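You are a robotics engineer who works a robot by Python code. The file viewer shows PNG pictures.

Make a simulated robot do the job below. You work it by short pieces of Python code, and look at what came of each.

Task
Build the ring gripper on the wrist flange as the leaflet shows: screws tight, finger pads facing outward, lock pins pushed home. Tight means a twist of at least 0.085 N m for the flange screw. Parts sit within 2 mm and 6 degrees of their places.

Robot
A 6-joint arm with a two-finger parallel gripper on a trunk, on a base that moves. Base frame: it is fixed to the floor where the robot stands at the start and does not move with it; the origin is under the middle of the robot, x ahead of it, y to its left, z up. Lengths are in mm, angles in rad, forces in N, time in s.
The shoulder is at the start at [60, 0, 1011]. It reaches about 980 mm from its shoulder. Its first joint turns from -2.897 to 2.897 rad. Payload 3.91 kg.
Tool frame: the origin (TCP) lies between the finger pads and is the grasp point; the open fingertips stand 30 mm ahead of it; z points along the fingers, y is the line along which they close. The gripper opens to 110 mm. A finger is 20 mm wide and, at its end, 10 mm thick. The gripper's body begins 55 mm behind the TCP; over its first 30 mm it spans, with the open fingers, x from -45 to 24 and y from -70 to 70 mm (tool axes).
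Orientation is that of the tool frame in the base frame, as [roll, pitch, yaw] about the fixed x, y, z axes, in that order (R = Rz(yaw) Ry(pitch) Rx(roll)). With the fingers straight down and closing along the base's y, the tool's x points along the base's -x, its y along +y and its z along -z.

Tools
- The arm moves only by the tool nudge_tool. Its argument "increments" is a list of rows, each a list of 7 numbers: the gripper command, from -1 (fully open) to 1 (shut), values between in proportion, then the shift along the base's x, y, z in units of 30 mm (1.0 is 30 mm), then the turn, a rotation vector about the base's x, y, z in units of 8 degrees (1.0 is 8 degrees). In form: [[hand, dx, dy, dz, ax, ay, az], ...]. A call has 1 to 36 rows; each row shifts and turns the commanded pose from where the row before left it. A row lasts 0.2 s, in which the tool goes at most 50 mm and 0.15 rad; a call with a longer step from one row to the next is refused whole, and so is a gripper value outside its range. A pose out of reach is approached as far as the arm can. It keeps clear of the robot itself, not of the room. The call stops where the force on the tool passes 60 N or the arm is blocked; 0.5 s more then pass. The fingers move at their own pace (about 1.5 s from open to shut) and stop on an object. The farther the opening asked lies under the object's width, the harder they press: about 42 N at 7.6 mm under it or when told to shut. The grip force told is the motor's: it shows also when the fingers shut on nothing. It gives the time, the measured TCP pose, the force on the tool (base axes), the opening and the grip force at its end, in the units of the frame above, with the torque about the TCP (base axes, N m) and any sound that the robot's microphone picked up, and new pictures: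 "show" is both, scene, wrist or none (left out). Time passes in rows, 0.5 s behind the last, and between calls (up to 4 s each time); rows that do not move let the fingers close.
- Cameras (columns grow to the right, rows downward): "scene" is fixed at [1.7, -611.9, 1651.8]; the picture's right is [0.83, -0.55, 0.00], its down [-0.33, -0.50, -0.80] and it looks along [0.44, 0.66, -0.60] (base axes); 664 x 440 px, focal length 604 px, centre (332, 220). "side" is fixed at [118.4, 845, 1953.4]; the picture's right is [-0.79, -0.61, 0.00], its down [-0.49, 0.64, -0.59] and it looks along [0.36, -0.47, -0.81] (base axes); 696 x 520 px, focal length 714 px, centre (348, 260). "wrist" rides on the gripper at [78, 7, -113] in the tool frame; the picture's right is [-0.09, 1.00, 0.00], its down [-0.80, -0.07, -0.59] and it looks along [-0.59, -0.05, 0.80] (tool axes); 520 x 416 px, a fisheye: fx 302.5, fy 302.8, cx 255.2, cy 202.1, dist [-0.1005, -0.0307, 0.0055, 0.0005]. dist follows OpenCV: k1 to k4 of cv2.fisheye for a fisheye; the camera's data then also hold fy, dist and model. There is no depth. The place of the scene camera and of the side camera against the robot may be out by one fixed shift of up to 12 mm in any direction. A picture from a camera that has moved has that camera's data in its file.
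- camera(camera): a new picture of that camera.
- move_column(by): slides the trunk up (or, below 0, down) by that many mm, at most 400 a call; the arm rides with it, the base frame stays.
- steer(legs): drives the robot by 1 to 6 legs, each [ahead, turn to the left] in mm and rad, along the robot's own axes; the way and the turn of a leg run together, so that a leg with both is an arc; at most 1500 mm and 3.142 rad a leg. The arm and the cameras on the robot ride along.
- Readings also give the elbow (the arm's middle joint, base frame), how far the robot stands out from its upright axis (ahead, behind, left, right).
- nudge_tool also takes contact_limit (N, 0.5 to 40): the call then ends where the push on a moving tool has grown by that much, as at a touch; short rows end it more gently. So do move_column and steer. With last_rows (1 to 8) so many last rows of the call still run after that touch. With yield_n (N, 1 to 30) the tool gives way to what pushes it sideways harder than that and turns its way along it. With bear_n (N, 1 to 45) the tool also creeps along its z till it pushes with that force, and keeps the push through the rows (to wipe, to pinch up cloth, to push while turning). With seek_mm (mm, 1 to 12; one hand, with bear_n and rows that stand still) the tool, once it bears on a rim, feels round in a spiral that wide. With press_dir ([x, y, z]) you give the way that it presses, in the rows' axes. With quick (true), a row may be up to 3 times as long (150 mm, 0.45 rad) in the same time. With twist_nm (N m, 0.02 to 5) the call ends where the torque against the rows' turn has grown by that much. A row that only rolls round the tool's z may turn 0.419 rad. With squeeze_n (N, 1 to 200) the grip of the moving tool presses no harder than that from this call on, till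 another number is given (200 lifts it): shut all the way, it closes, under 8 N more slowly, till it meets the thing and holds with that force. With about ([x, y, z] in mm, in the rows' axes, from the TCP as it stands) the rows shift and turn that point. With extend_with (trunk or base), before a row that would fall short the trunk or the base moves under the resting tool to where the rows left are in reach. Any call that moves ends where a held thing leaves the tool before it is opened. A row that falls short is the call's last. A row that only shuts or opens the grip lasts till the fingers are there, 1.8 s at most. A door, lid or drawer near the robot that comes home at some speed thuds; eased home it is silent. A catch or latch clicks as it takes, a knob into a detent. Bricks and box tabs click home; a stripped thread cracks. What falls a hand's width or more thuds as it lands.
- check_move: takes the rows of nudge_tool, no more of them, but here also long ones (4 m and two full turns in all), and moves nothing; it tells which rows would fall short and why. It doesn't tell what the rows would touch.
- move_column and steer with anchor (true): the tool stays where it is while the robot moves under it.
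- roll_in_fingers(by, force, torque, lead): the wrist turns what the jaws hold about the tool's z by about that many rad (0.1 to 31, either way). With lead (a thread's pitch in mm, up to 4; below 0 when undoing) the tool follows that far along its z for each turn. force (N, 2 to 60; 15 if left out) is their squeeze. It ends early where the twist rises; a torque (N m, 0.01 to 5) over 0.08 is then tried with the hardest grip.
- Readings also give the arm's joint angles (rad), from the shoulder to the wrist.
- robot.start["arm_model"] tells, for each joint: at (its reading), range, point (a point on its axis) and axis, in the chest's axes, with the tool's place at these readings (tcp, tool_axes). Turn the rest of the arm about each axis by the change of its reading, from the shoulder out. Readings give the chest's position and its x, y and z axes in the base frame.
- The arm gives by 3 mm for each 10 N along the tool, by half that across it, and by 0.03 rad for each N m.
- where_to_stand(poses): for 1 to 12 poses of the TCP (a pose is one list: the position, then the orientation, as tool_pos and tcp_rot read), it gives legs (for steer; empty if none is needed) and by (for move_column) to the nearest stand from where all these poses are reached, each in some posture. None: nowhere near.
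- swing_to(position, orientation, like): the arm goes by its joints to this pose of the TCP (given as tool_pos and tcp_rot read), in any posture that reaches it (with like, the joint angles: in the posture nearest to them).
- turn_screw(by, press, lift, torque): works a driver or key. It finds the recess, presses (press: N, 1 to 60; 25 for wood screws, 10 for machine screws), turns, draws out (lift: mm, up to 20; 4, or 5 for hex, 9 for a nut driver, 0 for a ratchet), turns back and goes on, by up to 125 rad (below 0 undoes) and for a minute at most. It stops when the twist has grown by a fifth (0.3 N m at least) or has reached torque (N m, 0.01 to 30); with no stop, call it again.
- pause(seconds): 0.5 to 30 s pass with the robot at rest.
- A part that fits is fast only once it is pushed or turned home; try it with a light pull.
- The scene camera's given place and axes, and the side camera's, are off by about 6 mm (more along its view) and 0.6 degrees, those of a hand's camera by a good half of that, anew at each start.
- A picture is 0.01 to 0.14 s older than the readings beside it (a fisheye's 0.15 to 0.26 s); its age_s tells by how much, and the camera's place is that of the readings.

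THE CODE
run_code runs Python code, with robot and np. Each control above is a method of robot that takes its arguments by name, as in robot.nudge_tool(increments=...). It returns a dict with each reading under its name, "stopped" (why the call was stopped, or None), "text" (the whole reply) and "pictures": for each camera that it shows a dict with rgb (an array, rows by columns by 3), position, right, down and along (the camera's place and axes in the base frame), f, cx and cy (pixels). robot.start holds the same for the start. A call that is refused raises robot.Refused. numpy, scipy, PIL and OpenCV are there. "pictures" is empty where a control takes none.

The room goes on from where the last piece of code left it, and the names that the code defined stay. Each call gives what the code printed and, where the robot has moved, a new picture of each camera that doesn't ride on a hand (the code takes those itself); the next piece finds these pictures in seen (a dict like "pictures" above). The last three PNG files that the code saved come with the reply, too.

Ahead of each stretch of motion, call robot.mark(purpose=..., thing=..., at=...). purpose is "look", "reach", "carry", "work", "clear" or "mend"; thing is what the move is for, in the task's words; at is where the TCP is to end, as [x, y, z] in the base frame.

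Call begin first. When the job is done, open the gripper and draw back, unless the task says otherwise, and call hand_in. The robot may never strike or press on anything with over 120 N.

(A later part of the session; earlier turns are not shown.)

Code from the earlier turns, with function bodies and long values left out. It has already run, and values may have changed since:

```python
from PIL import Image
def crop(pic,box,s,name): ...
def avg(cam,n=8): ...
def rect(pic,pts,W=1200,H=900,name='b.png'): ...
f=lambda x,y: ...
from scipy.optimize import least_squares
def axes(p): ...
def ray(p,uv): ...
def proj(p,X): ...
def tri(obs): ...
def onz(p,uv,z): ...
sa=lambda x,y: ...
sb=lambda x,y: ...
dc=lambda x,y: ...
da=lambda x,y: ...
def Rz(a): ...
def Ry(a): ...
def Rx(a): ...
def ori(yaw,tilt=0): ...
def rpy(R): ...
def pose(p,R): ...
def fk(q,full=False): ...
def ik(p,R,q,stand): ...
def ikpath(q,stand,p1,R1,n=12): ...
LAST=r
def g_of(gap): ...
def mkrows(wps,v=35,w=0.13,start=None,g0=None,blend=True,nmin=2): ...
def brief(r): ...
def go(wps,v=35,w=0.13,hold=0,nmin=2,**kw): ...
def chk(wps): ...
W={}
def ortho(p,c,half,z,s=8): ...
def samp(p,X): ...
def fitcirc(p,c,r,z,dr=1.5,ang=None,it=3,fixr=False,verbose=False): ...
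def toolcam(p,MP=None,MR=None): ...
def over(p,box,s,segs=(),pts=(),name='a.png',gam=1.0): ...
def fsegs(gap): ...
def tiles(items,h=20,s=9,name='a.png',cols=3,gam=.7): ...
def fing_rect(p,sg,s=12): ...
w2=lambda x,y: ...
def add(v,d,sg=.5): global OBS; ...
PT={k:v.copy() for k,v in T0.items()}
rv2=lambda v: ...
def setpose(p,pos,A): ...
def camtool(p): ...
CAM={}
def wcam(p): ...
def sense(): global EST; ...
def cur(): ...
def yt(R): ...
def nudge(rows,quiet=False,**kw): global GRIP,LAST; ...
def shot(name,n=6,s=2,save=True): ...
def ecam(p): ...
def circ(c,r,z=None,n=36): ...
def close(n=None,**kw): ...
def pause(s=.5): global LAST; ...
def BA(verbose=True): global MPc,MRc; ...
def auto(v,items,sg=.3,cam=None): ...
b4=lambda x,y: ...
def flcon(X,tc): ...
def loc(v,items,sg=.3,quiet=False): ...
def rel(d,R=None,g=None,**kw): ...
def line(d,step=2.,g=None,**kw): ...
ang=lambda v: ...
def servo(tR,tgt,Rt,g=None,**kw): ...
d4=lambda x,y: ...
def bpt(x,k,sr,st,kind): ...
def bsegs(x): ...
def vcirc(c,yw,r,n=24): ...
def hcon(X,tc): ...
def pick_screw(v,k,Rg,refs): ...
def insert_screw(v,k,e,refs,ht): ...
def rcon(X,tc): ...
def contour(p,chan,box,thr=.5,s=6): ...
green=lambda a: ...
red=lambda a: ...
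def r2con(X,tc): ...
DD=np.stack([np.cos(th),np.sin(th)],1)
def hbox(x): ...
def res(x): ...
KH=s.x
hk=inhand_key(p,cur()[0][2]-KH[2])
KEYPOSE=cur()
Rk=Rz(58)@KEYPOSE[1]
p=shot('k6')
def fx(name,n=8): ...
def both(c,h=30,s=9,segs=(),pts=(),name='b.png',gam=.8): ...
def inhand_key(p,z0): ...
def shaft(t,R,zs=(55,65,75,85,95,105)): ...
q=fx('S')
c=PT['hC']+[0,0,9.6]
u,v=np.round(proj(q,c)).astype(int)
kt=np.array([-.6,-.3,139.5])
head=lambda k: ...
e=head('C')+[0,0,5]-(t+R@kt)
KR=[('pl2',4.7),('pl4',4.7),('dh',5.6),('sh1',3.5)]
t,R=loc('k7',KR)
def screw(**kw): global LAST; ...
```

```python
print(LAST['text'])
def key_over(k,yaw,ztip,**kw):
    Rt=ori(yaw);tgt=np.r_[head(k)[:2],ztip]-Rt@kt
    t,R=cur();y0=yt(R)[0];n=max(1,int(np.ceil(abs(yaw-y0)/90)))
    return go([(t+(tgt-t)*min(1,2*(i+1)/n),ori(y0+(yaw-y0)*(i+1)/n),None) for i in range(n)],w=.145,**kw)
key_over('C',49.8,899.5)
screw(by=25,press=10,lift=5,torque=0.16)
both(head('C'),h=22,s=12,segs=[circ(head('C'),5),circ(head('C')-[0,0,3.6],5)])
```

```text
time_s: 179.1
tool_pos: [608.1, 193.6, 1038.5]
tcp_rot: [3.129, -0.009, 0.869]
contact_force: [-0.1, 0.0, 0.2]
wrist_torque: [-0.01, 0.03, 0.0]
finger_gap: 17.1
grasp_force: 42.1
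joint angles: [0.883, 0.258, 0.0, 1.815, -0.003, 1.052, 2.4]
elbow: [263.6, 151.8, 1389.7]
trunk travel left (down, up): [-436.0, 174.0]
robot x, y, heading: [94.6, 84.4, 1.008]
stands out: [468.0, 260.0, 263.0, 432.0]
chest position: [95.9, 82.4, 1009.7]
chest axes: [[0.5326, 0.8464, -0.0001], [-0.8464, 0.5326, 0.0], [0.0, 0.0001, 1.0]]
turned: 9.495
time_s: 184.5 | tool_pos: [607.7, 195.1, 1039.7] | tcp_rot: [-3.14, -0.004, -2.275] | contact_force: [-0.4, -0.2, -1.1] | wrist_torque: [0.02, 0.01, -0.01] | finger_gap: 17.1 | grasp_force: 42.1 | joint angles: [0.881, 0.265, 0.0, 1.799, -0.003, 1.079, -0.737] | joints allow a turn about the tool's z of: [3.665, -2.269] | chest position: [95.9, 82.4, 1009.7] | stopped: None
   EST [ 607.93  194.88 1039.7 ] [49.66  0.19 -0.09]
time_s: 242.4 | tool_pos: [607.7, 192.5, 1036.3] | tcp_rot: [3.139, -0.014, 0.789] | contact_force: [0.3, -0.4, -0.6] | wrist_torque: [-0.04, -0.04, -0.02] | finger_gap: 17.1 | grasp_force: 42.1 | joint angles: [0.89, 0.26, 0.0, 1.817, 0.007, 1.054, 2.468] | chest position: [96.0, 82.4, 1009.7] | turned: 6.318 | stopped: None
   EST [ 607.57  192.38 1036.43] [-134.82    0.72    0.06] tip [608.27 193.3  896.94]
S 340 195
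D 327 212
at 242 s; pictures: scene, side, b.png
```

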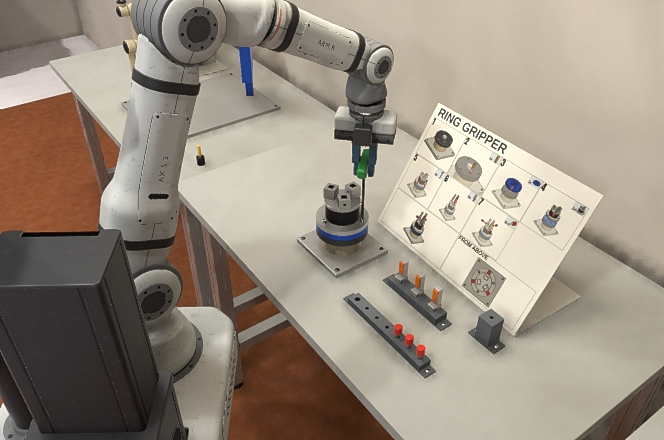

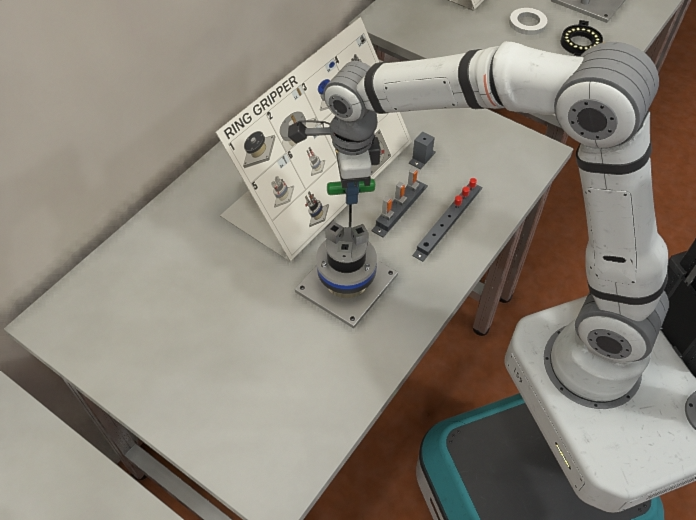

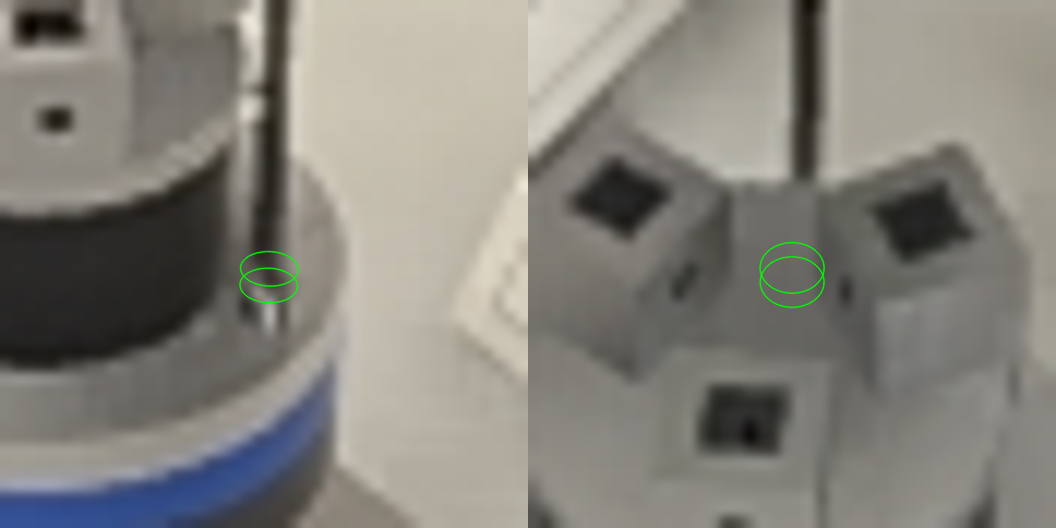

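```python
key_over('C',yt(cur()[1])[0],898)
screw(by=25,press=10,lift=5,torque=0.16)
both(head('C'),h=22,s=12,segs=[circ(head('C'),5),circ(head('C')-[0,0,3.6],5)])
```

```text
time_s: 243.1 | tool_pos: [609.8, 193.9, 1036.8] | tcp_rot: [-3.135, -0.003, 0.788] | contact_force: [-0.5, -0.2, -1.4] | wrist_torque: [0.0, -0.04, -0.02] | finger_gap: 17.1 | grasp_force: 42.1 | joint angles: [0.888, 0.272, 0.0, 1.798, 0.007, 1.073, 2.471] | joints allow a turn about the tool's z of: [0.524, -5.411] | chest position: [95.7, 82.3, 1009.7] | stopped: None
   EST [ 610.15  194.08 1036.68] [-134.82    0.16   -0.35]
time_s: 271.1 | tool_pos: [608.9, 193.1, 1030.5] | tcp_rot: [-3.137, 0.005, -2.551] | contact_force: [-0.2, -0.5, 0.5] | wrist_torque: [0.02, -0.04, 0.03] | finger_gap: 17.1 | grasp_force: 42.1 | joint angles: [0.885, 0.272, 0.0, 1.819, -0.002, 1.045, -0.464] | chest position: [95.8, 82.4, 1009.5] | turned: 4.136 | stopped: the twist has grown | stopped: the twist has grown
   EST [ 608.16  193.66 1029.28] [33.8  -0.21 -0.22] tip [609.55 193.57 889.79]
S 340 195
D 327 212
at 271 s; pictures: scene, side, b.png
```

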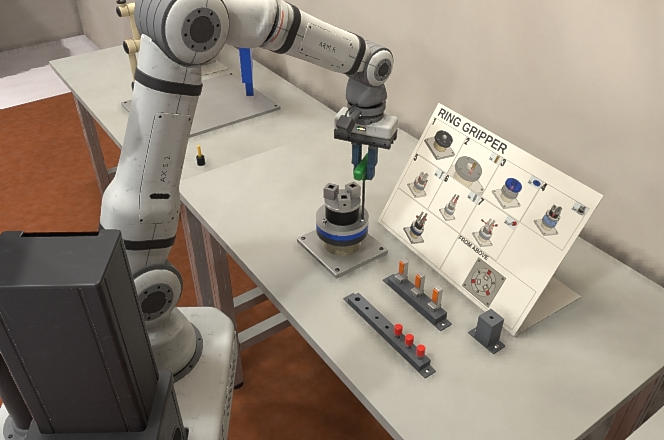

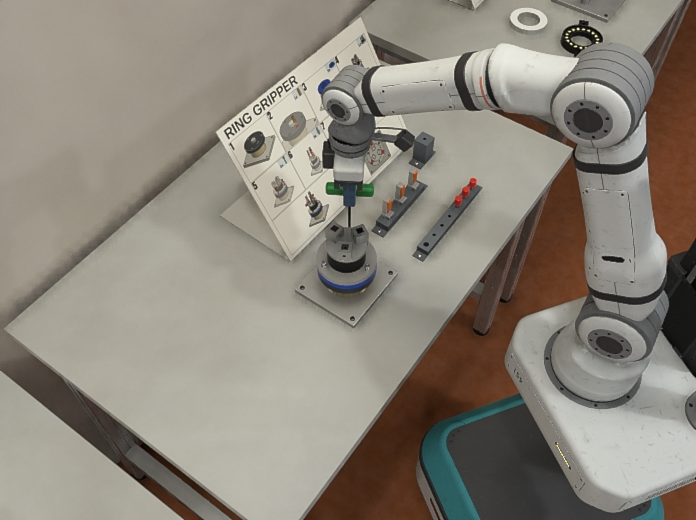

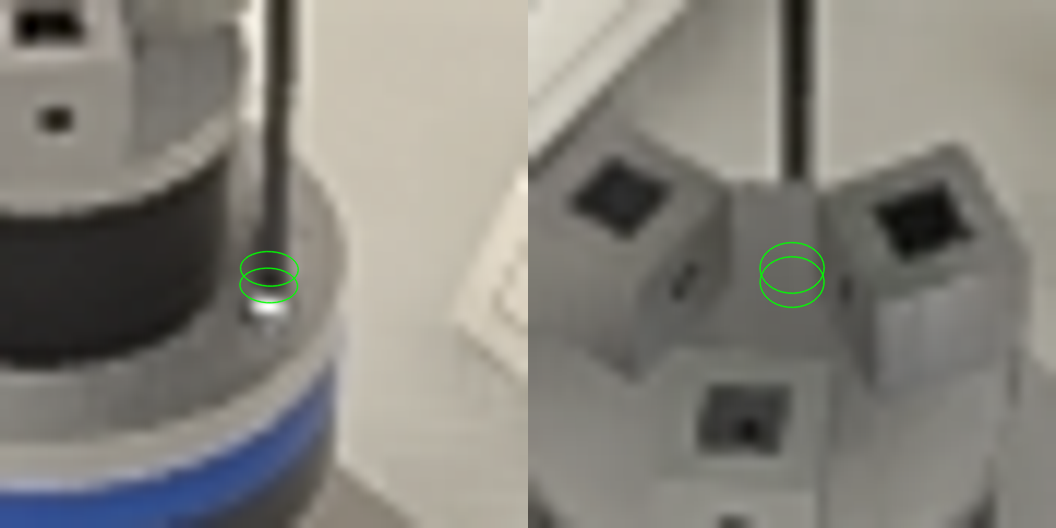

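```python
def twist(deg,step=.4,tw=.12,down=0):
    R=cur()[1];z=R[:,2];n=int(round(deg/step))
    rows=[[1]+list(map(float,z*down/30))+[0,0,0]]*(1 if down else 0)+[[1,0,0,0]+list(map(float,z*step/8))]*n
    return nudge(rows,twist_nm=tw)
twist(13,down=2)
```

```text
time_s: 277.5 | tool_pos: [609.1, 193.0, 1030.5] | tcp_rot: [-3.14, 0.002, -2.737] | contact_force: [0.4, -0.3, 0.8] | wrist_torque: [0.03, 0.04, 0.11] | finger_gap: 17.1 | grasp_force: 42.5 | joint angles: [0.885, 0.274, 0.0, 1.817, 0.0, 1.047, -0.279] | joints allow a turn about the tool's z of: [3.142, -2.618] | chest position: [95.8, 82.3, 1009.6] | stopped in row 30: the torque grew by the amount asked; the commanded pose is now the measured one | stopped: stopped in row 30: the torque grew by the amount asked; the commanded pose is now the measured one
   EST [ 608.72  192.89 1029.91] [23.09 -0.17 -0.12]
at 277 s; pictures: scene, side
```

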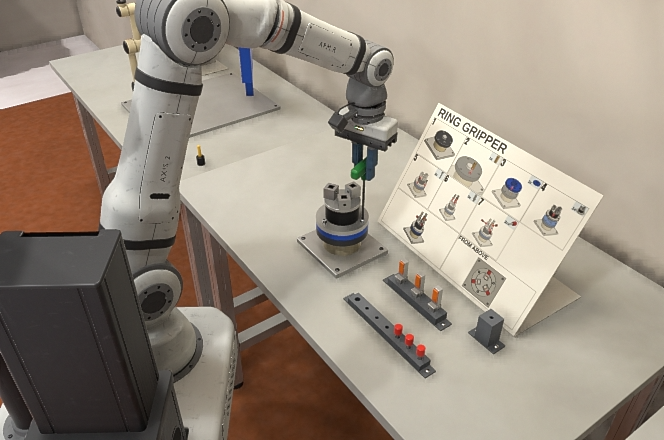

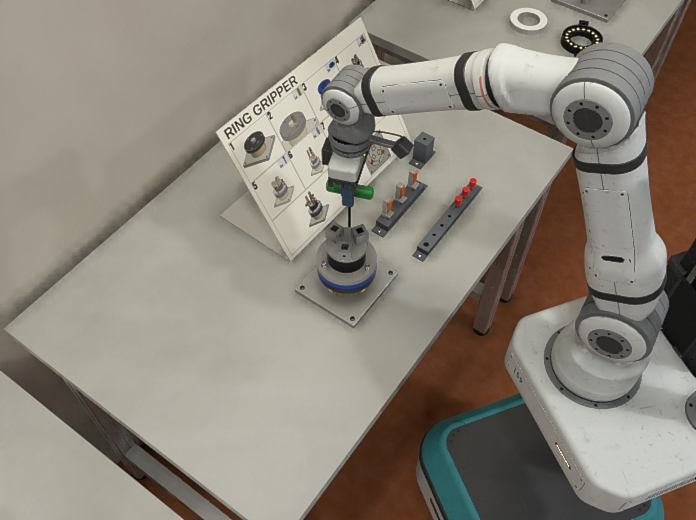

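```python
def tq(n=3):
    global LAST
    T=[LAST['wrist_torque'][2]]
    for i in range(n): LAST=robot.pause(seconds=.5);T.append(LAST['wrist_torque'][2])
    sense();print('twist',T,np.mean(T),yt(cur()[1]));return np.mean(T)
twist(1.2,tw=.12);tq()
```

```text
time_s: 278.5 | tool_pos: [609.3, 193.0, 1030.5] | tcp_rot: [-3.14, 0.002, -2.746] | contact_force: [-0.6, -0.5, 1.0] | wrist_torque: [0.02, 0.02, 0.11] | finger_gap: 17.1 | grasp_force: 42.3 | joint angles: [0.885, 0.276, 0.0, 1.815, 0.0, 1.049, -0.272] | joints allow a turn about the tool's z of: [3.142, -2.618] | chest position: [96.0, 82.3, 1009.7] | stopped in row 3: the torque grew by the amount asked; the commanded pose is now the measured one | stopped: stopped in row 3: the torque grew by the amount asked; the commanded pose is now the measured one
   EST [ 609.13  193.64 1029.86] [22.72 -0.07 -0.04]
twist [0.11, 0.12, 0.09, 0.09] 0.10249999999999998 [22.72 -0.07 -0.04]
at 280 s; pictures: scene, side
```

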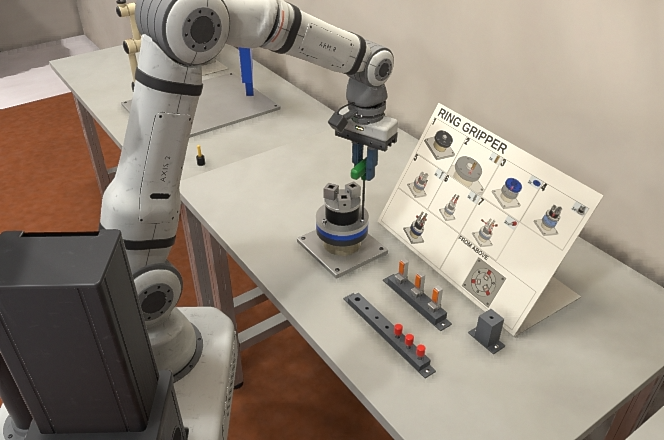

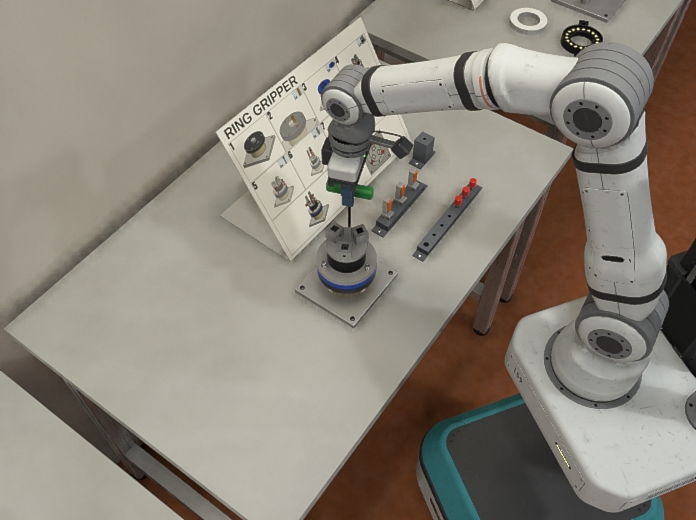

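```python
z=cur()[1][:,2];nudge([[1,0,0,0]+list(map(float,z*.5/8))]);tq(2)
```

```text
time_s: 280.4 | tool_pos: [609.4, 193.0, 1030.5] | tcp_rot: [-3.14, 0.002, -2.747] | contact_force: [0.1, -0.1, -0.2] | wrist_torque: [0.03, 0.03, 0.16] | finger_gap: 17.1 | grasp_force: 41.7 | joint angles: [0.885, 0.276, 0.0, 1.815, 0.0, 1.049, -0.271] | joints allow a turn about the tool's z of: [3.142, -2.618] | chest position: [95.9, 82.3, 1009.7] | stopped: None
   EST [ 609.01  193.57 1029.91] [22.57 -0.07 -0.06]
twist [0.16, 0.17, 0.13] 0.15333333333333335 [22.34 -0.02 -0.04]
at 281 s; pictures: scene, side
```

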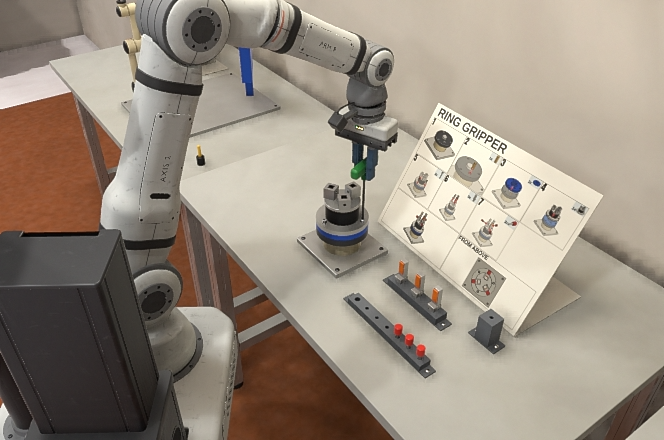

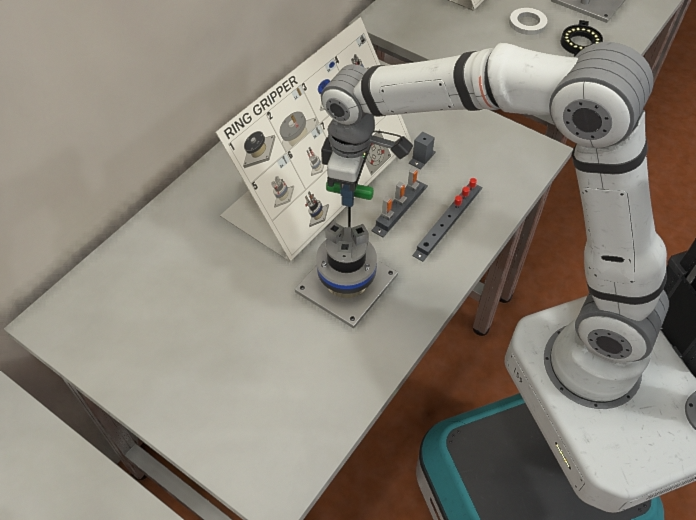

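```python
def key_to(k,a0,a1,yaw):
    t,R=cur();y0=yt(R)[0];fO=PT['fO'];wps=[(t+[0,0,1.5],Rz(3)@R,None),(t+[0,0,11],Rz(3)@R,None)]
    go(wps,v=5,quiet=True);wps=[]
    for f in(.15,.33,.5,.67,.85):
        Rt=ori(y0+(yaw-y0)*f);tip=fO+Rz(a0+(a1-a0)*f)@[57,0,0];tip[2]=906;wps.append((tip-Rt@kt,Rt,None))
    Rt=ori(yaw);wps.append((head(k)+[0,0,6]-Rt@kt,Rt,None))
    go(wps,v=22,hold=2);t,R=cur();e=head(k)-(t+R@kt);print(e);return e
robot.mark(purpose='carry',thing='hex key',at=list(map(float,head('B')+[0,0,145])))
e=key_to('B',-58,-178,58)
if np.hypot(*e[:2])>1.4: rel([.7*e[0],.7*e[1],-1],v=3)
robot.mark(purpose='work',thing='flange screw 2',at=list(map(float,head('B')+[0,0,132])))
screw(by=35,press=10,lift=5,torque=0.16)
both(head('B'),h=22,s=12,segs=[circ(head('B'),5),circ(head('B')-[0,0,3.6],5)])
```

```text
time_s: 284.6 | tool_pos: [539.1, 232.0, 1043.0] | tcp_rot: [3.142, 0.002, -2.124] | contact_force: [-0.3, -0.2, 0.2] | mean force: [0.35, 0.12, -0.78] | wrist_torque: [-0.01, -0.04, 0.01] | finger_gap: 17.1 | grasp_force: 41.6 | joint angles: [0.777, 0.119, 0.0, 1.99, 0.0, 1.031, -0.785] | joints allow a turn about the tool's z of: [3.665, -2.094] | chest position: [95.8, 82.3, 1009.7] | stopped: None
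   EST [ 538.87  231.19 1042.17] [58.29 -0.09 -0.09]
[-0.2   0.44 -6.25]
time_s: 344.8 | tool_pos: [538.7, 229.9, 1037.4] | tcp_rot: [3.139, -0.006, 0.956] | contact_force: [-0.6, 0.0, -1.3] | wrist_torque: [0.0, 0.0, 0.01] | finger_gap: 17.1 | grasp_force: 41.9 | joint angles: [0.778, 0.12, 0.0, 1.998, 0.003, 1.016, 2.414] | chest position: [96.0, 82.3, 1009.7] | turned: 14.399 | stopped: None
   EST [ 538.85  230.57 1037.82] [-125.23    0.38    0.09] tip [538.98 230.88 898.32]
S 302 197
D 345 244
at 345 s; pictures: scene, side, b.png
```

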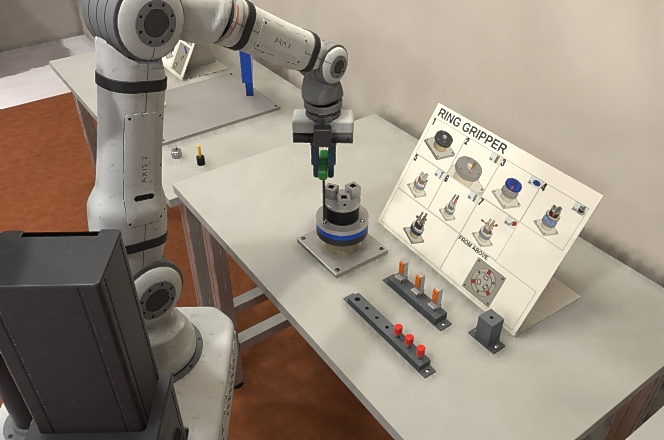

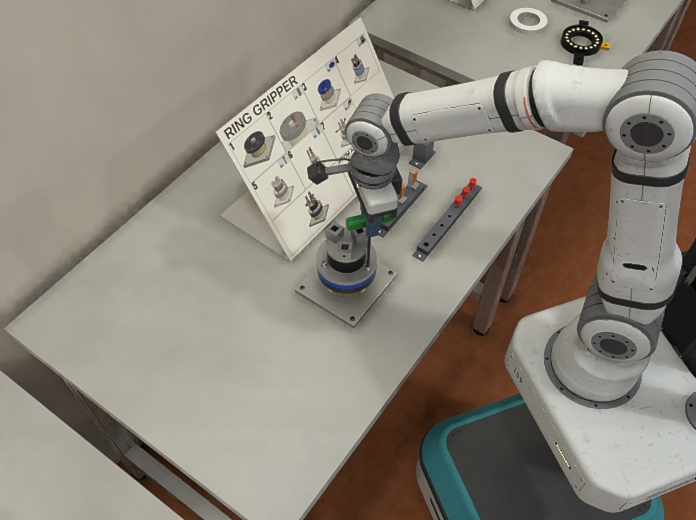

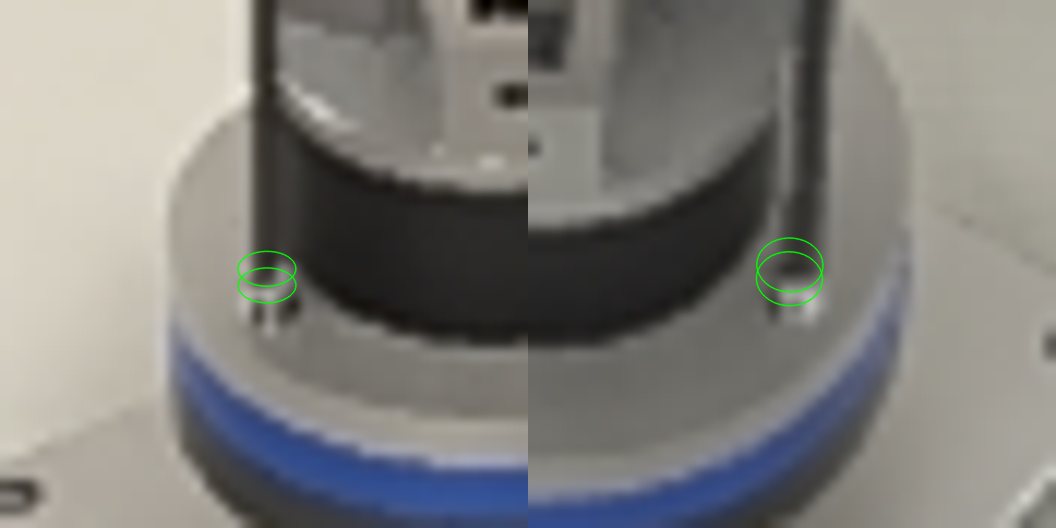

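```python
key_over('B',yt(cur()[1])[0],898.5)
screw(by=25,press=10,lift=5,torque=0.16)
both(head('B'),h=22,s=12,segs=[circ(head('B'),5),circ(head('B')-[0,0,3.6],5)])
```

```text
time_s: 345.6 | tool_pos: [538.8, 235.3, 1037.4] | tcp_rot: [3.14, 0.003, 0.955] | contact_force: [-0.7, 0.4, -0.6] | wrist_torque: [-0.01, 0.01, 0.03] | finger_gap: 17.1 | grasp_force: 41.8 | joint angles: [0.77, 0.127, 0.0, 1.991, -0.003, 1.023, 2.428] | joints allow a turn about the tool's z of: [0.524, -5.411] | chest position: [96.1, 82.6, 1009.7] | stopped: None
   EST [ 539.01  234.1  1037.12] [-125.32   -0.13    0.06]
time_s: 397.5 | tool_pos: [538.0, 231.4, 1030.0] | tcp_rot: [3.14, 0.005, 2.355] | contact_force: [0.2, -0.6, 0.8] | wrist_torque: [0.0, 0.01, -0.03] | finger_gap: 17.1 | grasp_force: 41.7 | joint angles: [0.773, 0.131, 0.0, 2.011, -0.005, 0.997, 1.026] | chest position: [95.8, 82.3, 1009.5] | turned: 10.699 | stopped: the twist has grown | stopped: the twist has grown
   EST [ 538.19  231.81 1029.53] [-45.1   -0.32   0.05] tip [539.03 230.7  890.03]
S 302 197
D 345 244
at 398 s; pictures: scene, side, b.png
```

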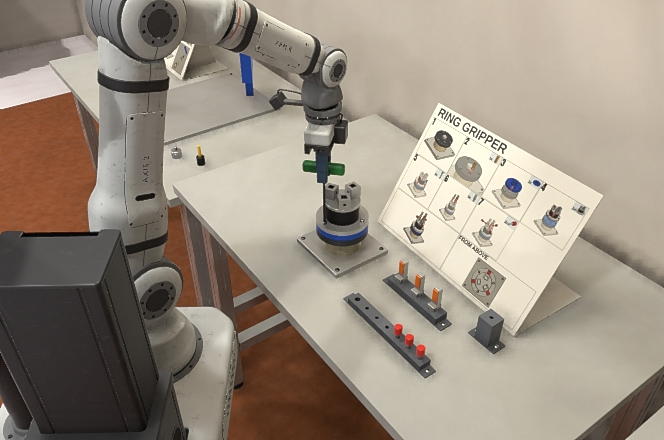

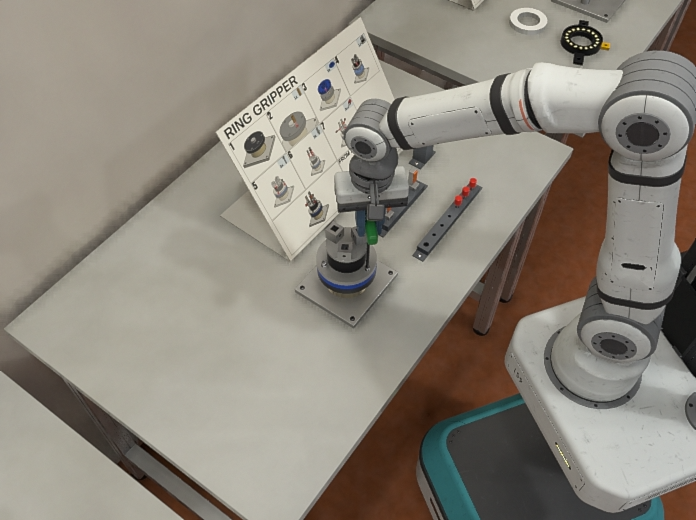

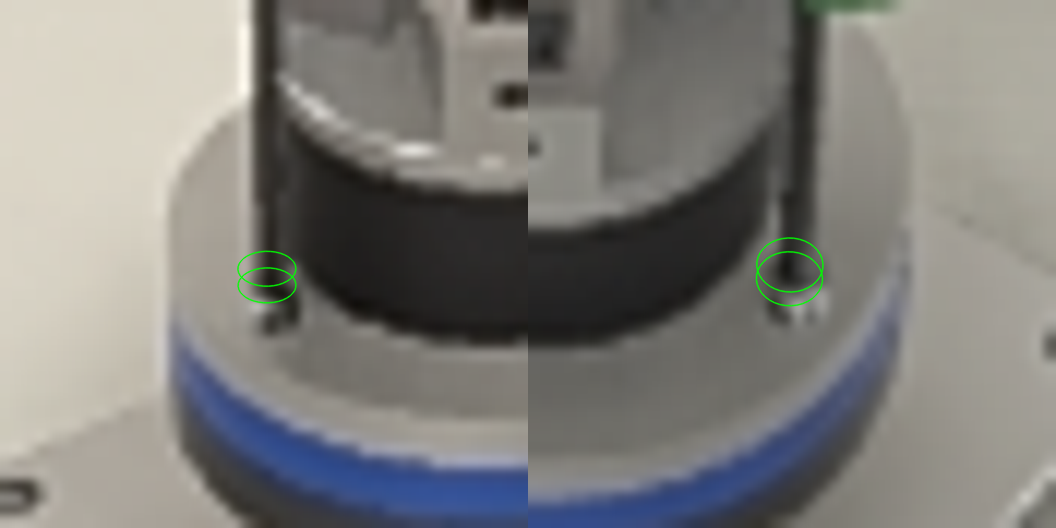

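```python
twist(17,step=.5,tw=.15,down=2);tq(1)
```

```text
time_s: 402.8 | tool_pos: [538.3, 231.0, 1029.9] | tcp_rot: [3.139, 0.001, 2.188] | contact_force: [0.4, -0.2, 0.8] | wrist_torque: [0.02, 0.02, 0.08] | finger_gap: 17.1 | grasp_force: 42.1 | joint angles: [0.777, 0.133, 0.0, 2.009, 0.0, 0.998, 1.187] | joints allow a turn about the tool's z of: [1.745, -4.189] | chest position: [95.9, 82.3, 1009.6] | stopped in row 23: the torque grew by the amount asked; the commanded pose is now the measured one | stopped: stopped in row 23: the torque grew by the amount asked; the commanded pose is now the measured one
   EST [ 538.53  231.3  1028.92] [-54.62  -0.05   0.09]
twist [0.08, 0.05] 0.065 [-54.62  -0.05   0.06]
at 403 s; pictures: scene, side
```

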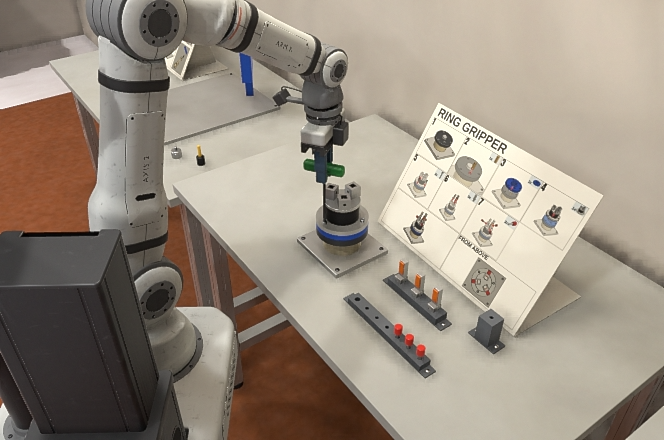

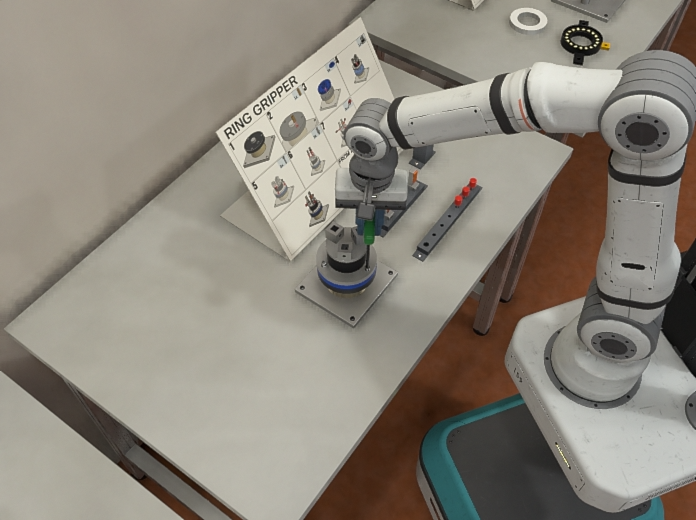

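```python
z=cur()[1][:,2];nudge([[1,0,0,0]+list(map(float,z*.7/8))]);m=tq(2)
```

```text
time_s: 403.8 | tool_pos: [538.5, 231.0, 1029.9] | tcp_rot: [3.139, 0.002, 2.179] | contact_force: [-0.2, -0.1, 0.0] | wrist_torque: [-0.01, 0.0, 0.2] | finger_gap: 17.1 | grasp_force: 42.1 | joint angles: [0.775, 0.133, 0.0, 2.009, 0.0, 0.998, 1.197] | joints allow a turn about the tool's z of: [1.745, -4.189] | chest position: [96.0, 82.3, 1009.7] | stopped: None
   EST [ 538.01  231.74 1029.51] [-55.22  -0.08   0.06]
twist [0.2, 0.17, 0.14] 0.17 [-55.4   -0.1    0.05]
at 405 s; pictures: scene, side
```

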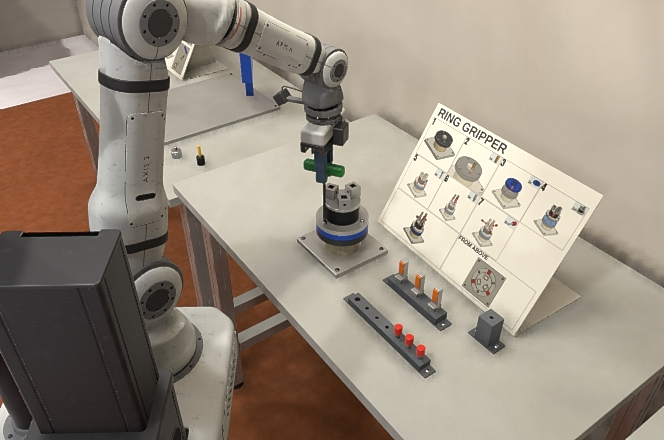

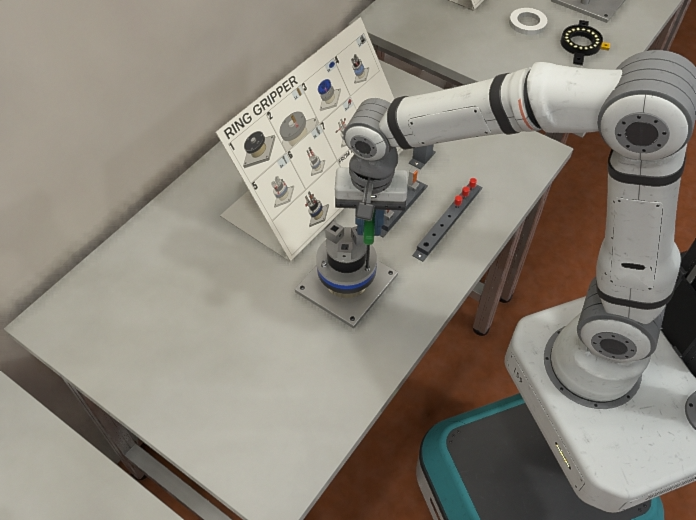

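```python
robot.mark(purpose='carry',thing='hex key',at=list(map(float,head('A')+[0,0,145])))
e=key_to('A',182,62,60)
if np.hypot(*e[:2])>1.4: rel([.7*e[0],.7*e[1],-1],v=3)
robot.mark(purpose='work',thing='flange screw 3',at=list(map(float,head('A')+[0,0,132])))
screw(by=35,press=10,lift=5,torque=0.16)
if not LAST['stopped'] and LAST['turned']>3:
    key_over('A',yt(cur()[1])[0],899)
    screw(by=25,press=10,lift=5,torque=0.16)
both(head('A'),h=22,s=12,segs=[circ(head('A'),5),circ(head('A')-[0,0,3.6],5)])
```

```text
time_s: 410.0 | tool_pos: [605.7, 275.4, 1041.9] | tcp_rot: [-3.137, 0.003, -2.094] | contact_force: [0.2, 0.6, -0.2] | mean force: [0.16, 0.23, -0.54] | wrist_torque: [-0.02, 0.0, -0.01] | finger_gap: 17.1 | grasp_force: 42.0 | joint angles: [0.723, 0.29, 0.0, 1.761, 0.0, 1.087, -0.761] | joints allow a turn about the tool's z of: [3.665, -2.094] | chest position: [96.1, 82.6, 1009.7] | stopped: None
   EST [ 604.59  274.2  1041.13] [59.98 -0.13 -0.22]
[ 1.69 -0.67 -5.29]
time_s: 410.7 | tool_pos: [605.3, 274.0, 1041.0] | tcp_rot: [-3.139, 0.004, -2.095] | contact_force: [-0.2, -0.6, -0.3] | wrist_torque: [-0.01, 0.0, 0.01] | finger_gap: 17.1 | grasp_force: 41.9 | joint angles: [0.724, 0.291, 0.0, 1.758, 0.0, 1.087, -0.761] | joints allow a turn about the tool's z of: [3.665, -2.094] | chest position: [95.9, 82.4, 1009.7] | stopped: None
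   EST [ 604.72  273.77 1041.28] [59.93 -0.2  -0.21]
time_s: 470.5 | tool_pos: [606.2, 273.9, 1038.6] | tcp_rot: [3.139, -0.004, 1.11] | contact_force: [-0.3, 1.1, 0.3] | wrist_torque: [0.01, -0.02, 0.0] | finger_gap: 17.1 | grasp_force: 42.4 | joint angles: [0.728, 0.297, 0.0, 1.761, 0.002, 1.08, 2.313] | chest position: [96.0, 82.4, 1009.7] | turned: 7.714 | stopped: None
   EST [ 605.98  272.93 1038.66] [-116.45    0.24    0.09] tip [605.89 272.94 899.15]
time_s: 471.2 | tool_pos: [608.0, 273.7, 1038.2] | tcp_rot: [3.139, -0.004, 1.11] | contact_force: [-0.4, -0.2, 0.0] | wrist_torque: [-0.02, -0.01, 0.0] | finger_gap: 17.1 | grasp_force: 42.2 | joint angles: [0.726, 0.298, 0.0, 1.758, 0.002, 1.08, 2.314] | joints allow a turn about the tool's z of: [0.698, -5.236] | chest position: [96.1, 82.5, 1009.7] | stopped: None
   EST [ 607.39  274.15 1037.51] [-116.45    0.32    0.1 ]
time_s: 521.5 | tool_pos: [605.8, 273.1, 1036.1] | tcp_rot: [3.138, 0.0, 1.105] | contact_force: [-0.1, 0.2, -1.5] | wrist_torque: [0.03, 0.02, 0.0] | finger_gap: 17.1 | grasp_force: 42.3 | joint angles: [0.724, 0.298, 0.0, 1.763, 0.0, 1.077, 2.321] | chest position: [96.0, 82.4, 1009.7] | turned: 11.554 | stopped: None
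   EST [ 606.02  273.55 1036.23] [-116.68    0.13    0.14] tip [605.93 273.27 896.73]
S 318 177
D 301 240
at 522 s; pictures: scene, side, b.png
```

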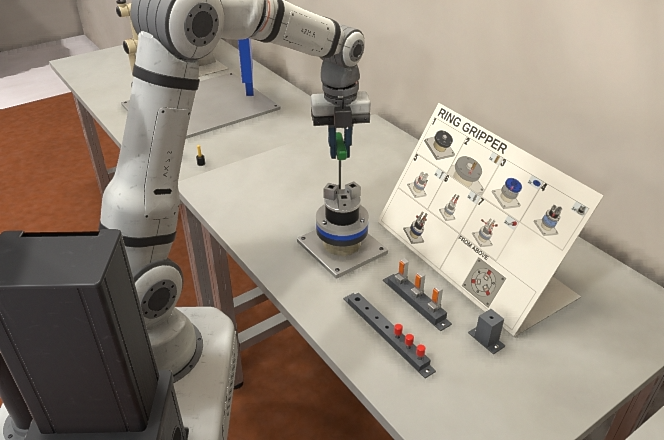

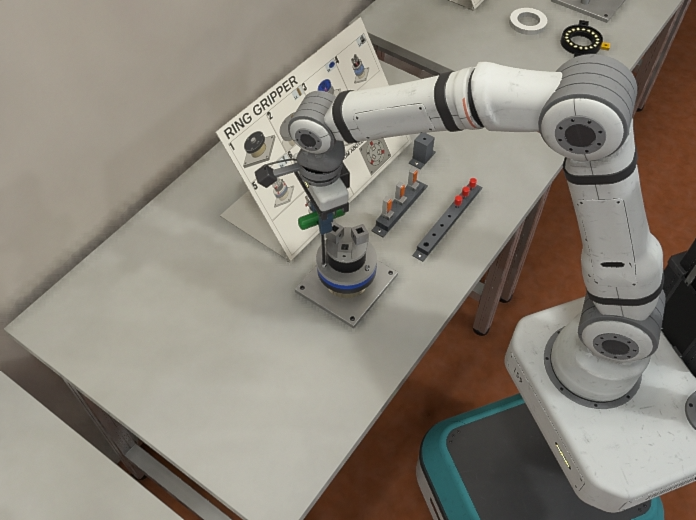

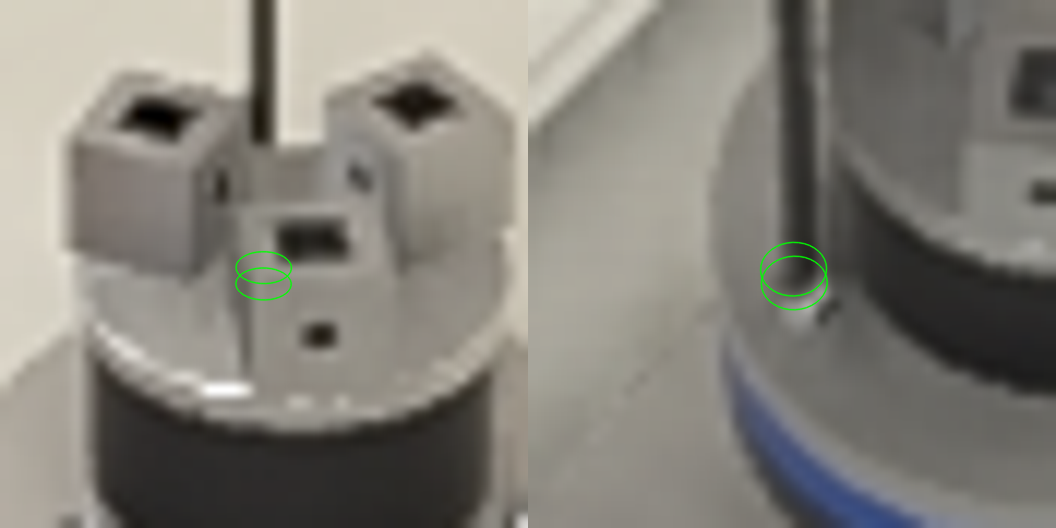

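```python
key_over('A',yt(cur()[1])[0],898)
screw(by=25,press=10,lift=5,torque=0.16)
if LAST['stopped'] and 'twist' in LAST['stopped'] and cur()[0][2]<1031:
    twist(17,step=.5,tw=.15,down=2)
    if LAST['stopped']:
        z=cur()[1][:,2];nudge([[1,0,0,0]+list(map(float,z*.6/8))]);m=tq(2)
both(head('A'),h=22,s=12,segs=[circ(head('A'),5),circ(head('A')-[0,0,3.6],5)])
```

```text
time_s: 522.2 | tool_pos: [607.9, 274.5, 1036.8] | tcp_rot: [3.138, 0.0, 1.105] | contact_force: [0.0, -0.8, -0.5] | wrist_torque: [-0.02, 0.02, 0.0] | finger_gap: 17.1 | grasp_force: 42.0 | joint angles: [0.724, 0.302, 0.0, 1.756, 0.0, 1.082, 2.321] | joints allow a turn about the tool's z of: [0.698, -5.236] | chest position: [96.1, 82.5, 1009.7] | stopped: None
   EST [ 607.33  274.8  1037.06] [-116.71    0.1     0.09]
time_s: 557.2 | tool_pos: [607.3, 272.9, 1030.6] | tcp_rot: [-3.138, 0.002, -1.373] | contact_force: [0.8, 0.3, -0.1] | wrist_torque: [-0.03, -0.02, 0.0] | finger_gap: 17.1 | grasp_force: 41.3 | joint angles: [0.728, 0.305, 0.0, 1.772, 0.002, 1.061, -1.489] | chest position: [95.8, 82.3, 1009.5] | turned: 1.693 | stopped: the twist has grown | stopped: the twist has grown
   EST [ 606.85  272.18 1029.6 ] [101.31  -0.12  -0.22] tip [607.5  273.22 890.1 ]
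time_s: 562.2 | tool_pos: [607.5, 272.6, 1030.6] | tcp_rot: [-3.141, 0.005, -1.551] | contact_force: [-0.3, -0.3, 1.1] | wrist_torque: [-0.04, -0.04, 0.14] | finger_gap: 17.1 | grasp_force: 42.4 | joint angles: [0.73, 0.305, 0.0, 1.772, 0.005, 1.061, -1.314] | joints allow a turn about the tool's z of: [4.189, -1.571] | chest position: [95.8, 82.4, 1009.6] | stopped in row 23: the torque grew by the amount asked; the commanded pose is now the measured one | stopped: stopped in row 23: the torque grew by the amount asked; the commanded pose is now the measured one
   EST [ 606.57  272.22 1029.8 ] [91.15 -0.26 -0.09]
time_s: 562.6 | tool_pos: [607.5, 272.7, 1030.6] | tcp_rot: [-3.141, 0.003, -1.553] | contact_force: [-0.9, 0.7, 1.1] | wrist_torque: [-0.02, 0.03, 0.19] | finger_gap: 17.1 | grasp_force: 41.9 | joint angles: [0.73, 0.305, 0.0, 1.772, 0.003, 1.061, -1.309] | joints allow a turn about the tool's z of: [4.189, -1.571] | chest position: [95.9, 82.4, 1009.7] | stopped: None
   EST [ 607.4   271.78 1029.59] [90.93 -0.16 -0.14]
twist [0.19, 0.2, 0.21] 0.19999999999999998 [90.81 -0.14 -0.07]
S 318 177
D 301 240
at 564 s; pictures: scene, side, b.png
```

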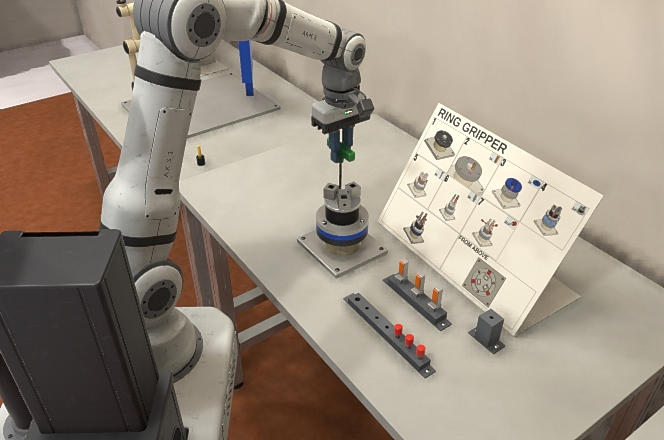

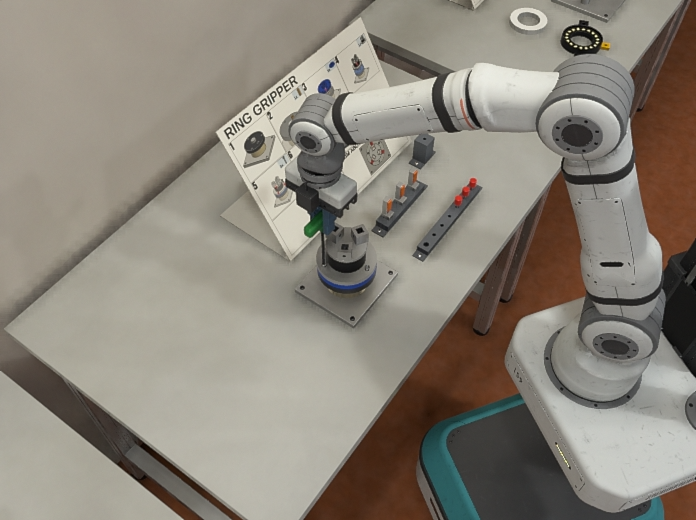

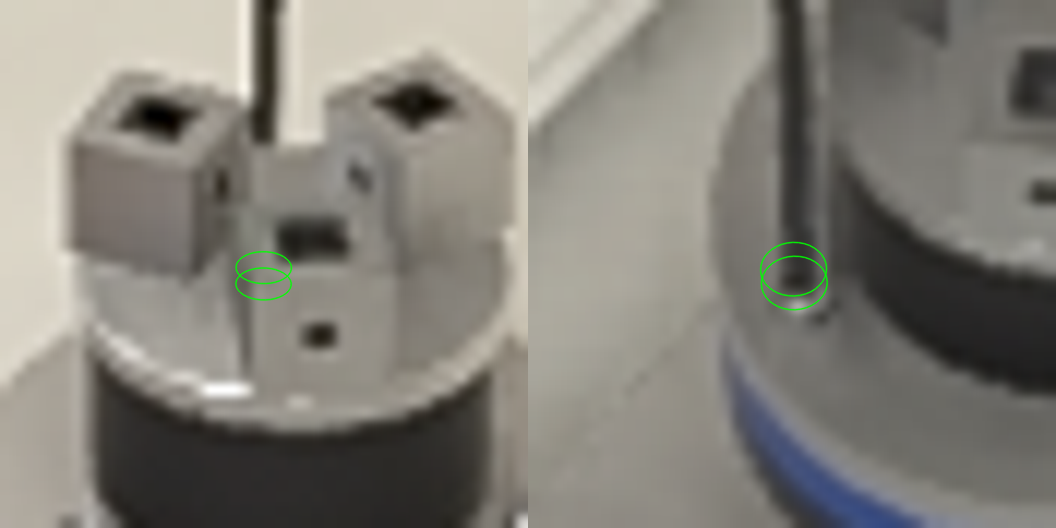

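```python
kt=np.array([-.8,.05,139.5]);KHOLE=np.array([657.35,-135.25,858.])
robot.mark(purpose='carry',thing='hex key',at=[657.3,-134.5,943])
t,R=cur();go([(t+[0,0,1.5],Rz(3)@R,None),(t+[0,0,11],Rz(3)@R,None)],v=5,quiet=True)
wps=[]
for tip,yw in(((628,272,908),85),((645,245,910),73),((648,200,910),55),((656,-110,885),-78),(KHOLE+[0,0,6],-88.1)):
    Rt=ori(yw);wps.append((np.array(tip)-Rt@kt,Rt,None))
go(wps,w=.145,hold=2)
p=shot('k8');KR2=[('r3',3.7),('r4',3.7),('r5',3.7),('sh3',3.5)];t,R=loc('k8',KR2,sg=.5);print(KHOLE-(t+R@kt));inhand_key(p,5.4)
d=shaft(t,R,zs=(95,105,115,125))
both(KHOLE,h=18,s=15,segs=[circ(KHOLE,3.5),circ(t+R@kt,2.7)],gam=.6)
```

```text
time_s: 570.3 | tool_pos: [656.5, -132.7, 1002.4] | tcp_rot: [3.141, 0.005, 1.605] | contact_force: [0.0, 0.4, -0.9] | mean force: [-0.08, -0.08, -0.7] | wrist_torque: [0.0, 0.02, -0.01] | finger_gap: 17.1 | grasp_force: 41.9 | joint angles: [1.475, 0.548, 0.0, 1.47, -0.005, 1.121, 1.073] | joints allow a turn about the tool's z of: [1.92, -4.014] | chest position: [96.1, 82.3, 1009.7] | stopped: None
   EST [ 656.15 -132.47 1002.56] [-88.04  -0.32   0.04]
loc [ 656.29 -132.6  1002.58] [-88.05  -0.34   0.05] d [ 0.14 -0.13  0.02 -0.25 -0.2  -0.06] res [0.2, 0.1, 0.1, 0.1]
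[ 0.83 -1.04 -5.08]
handle in tool [-0.08  0.    5.39] 0.2715063590939693
S [0.65 0.66 0.84 0.47]
D [0.73 0.42 0.52 0.42]
offset [-0.08 -0.81] in tool [-0.81 -0.11  0.  ]
S 473 300
D 407 121
at 570 s; pictures: scene, side, w.png, b.png
```

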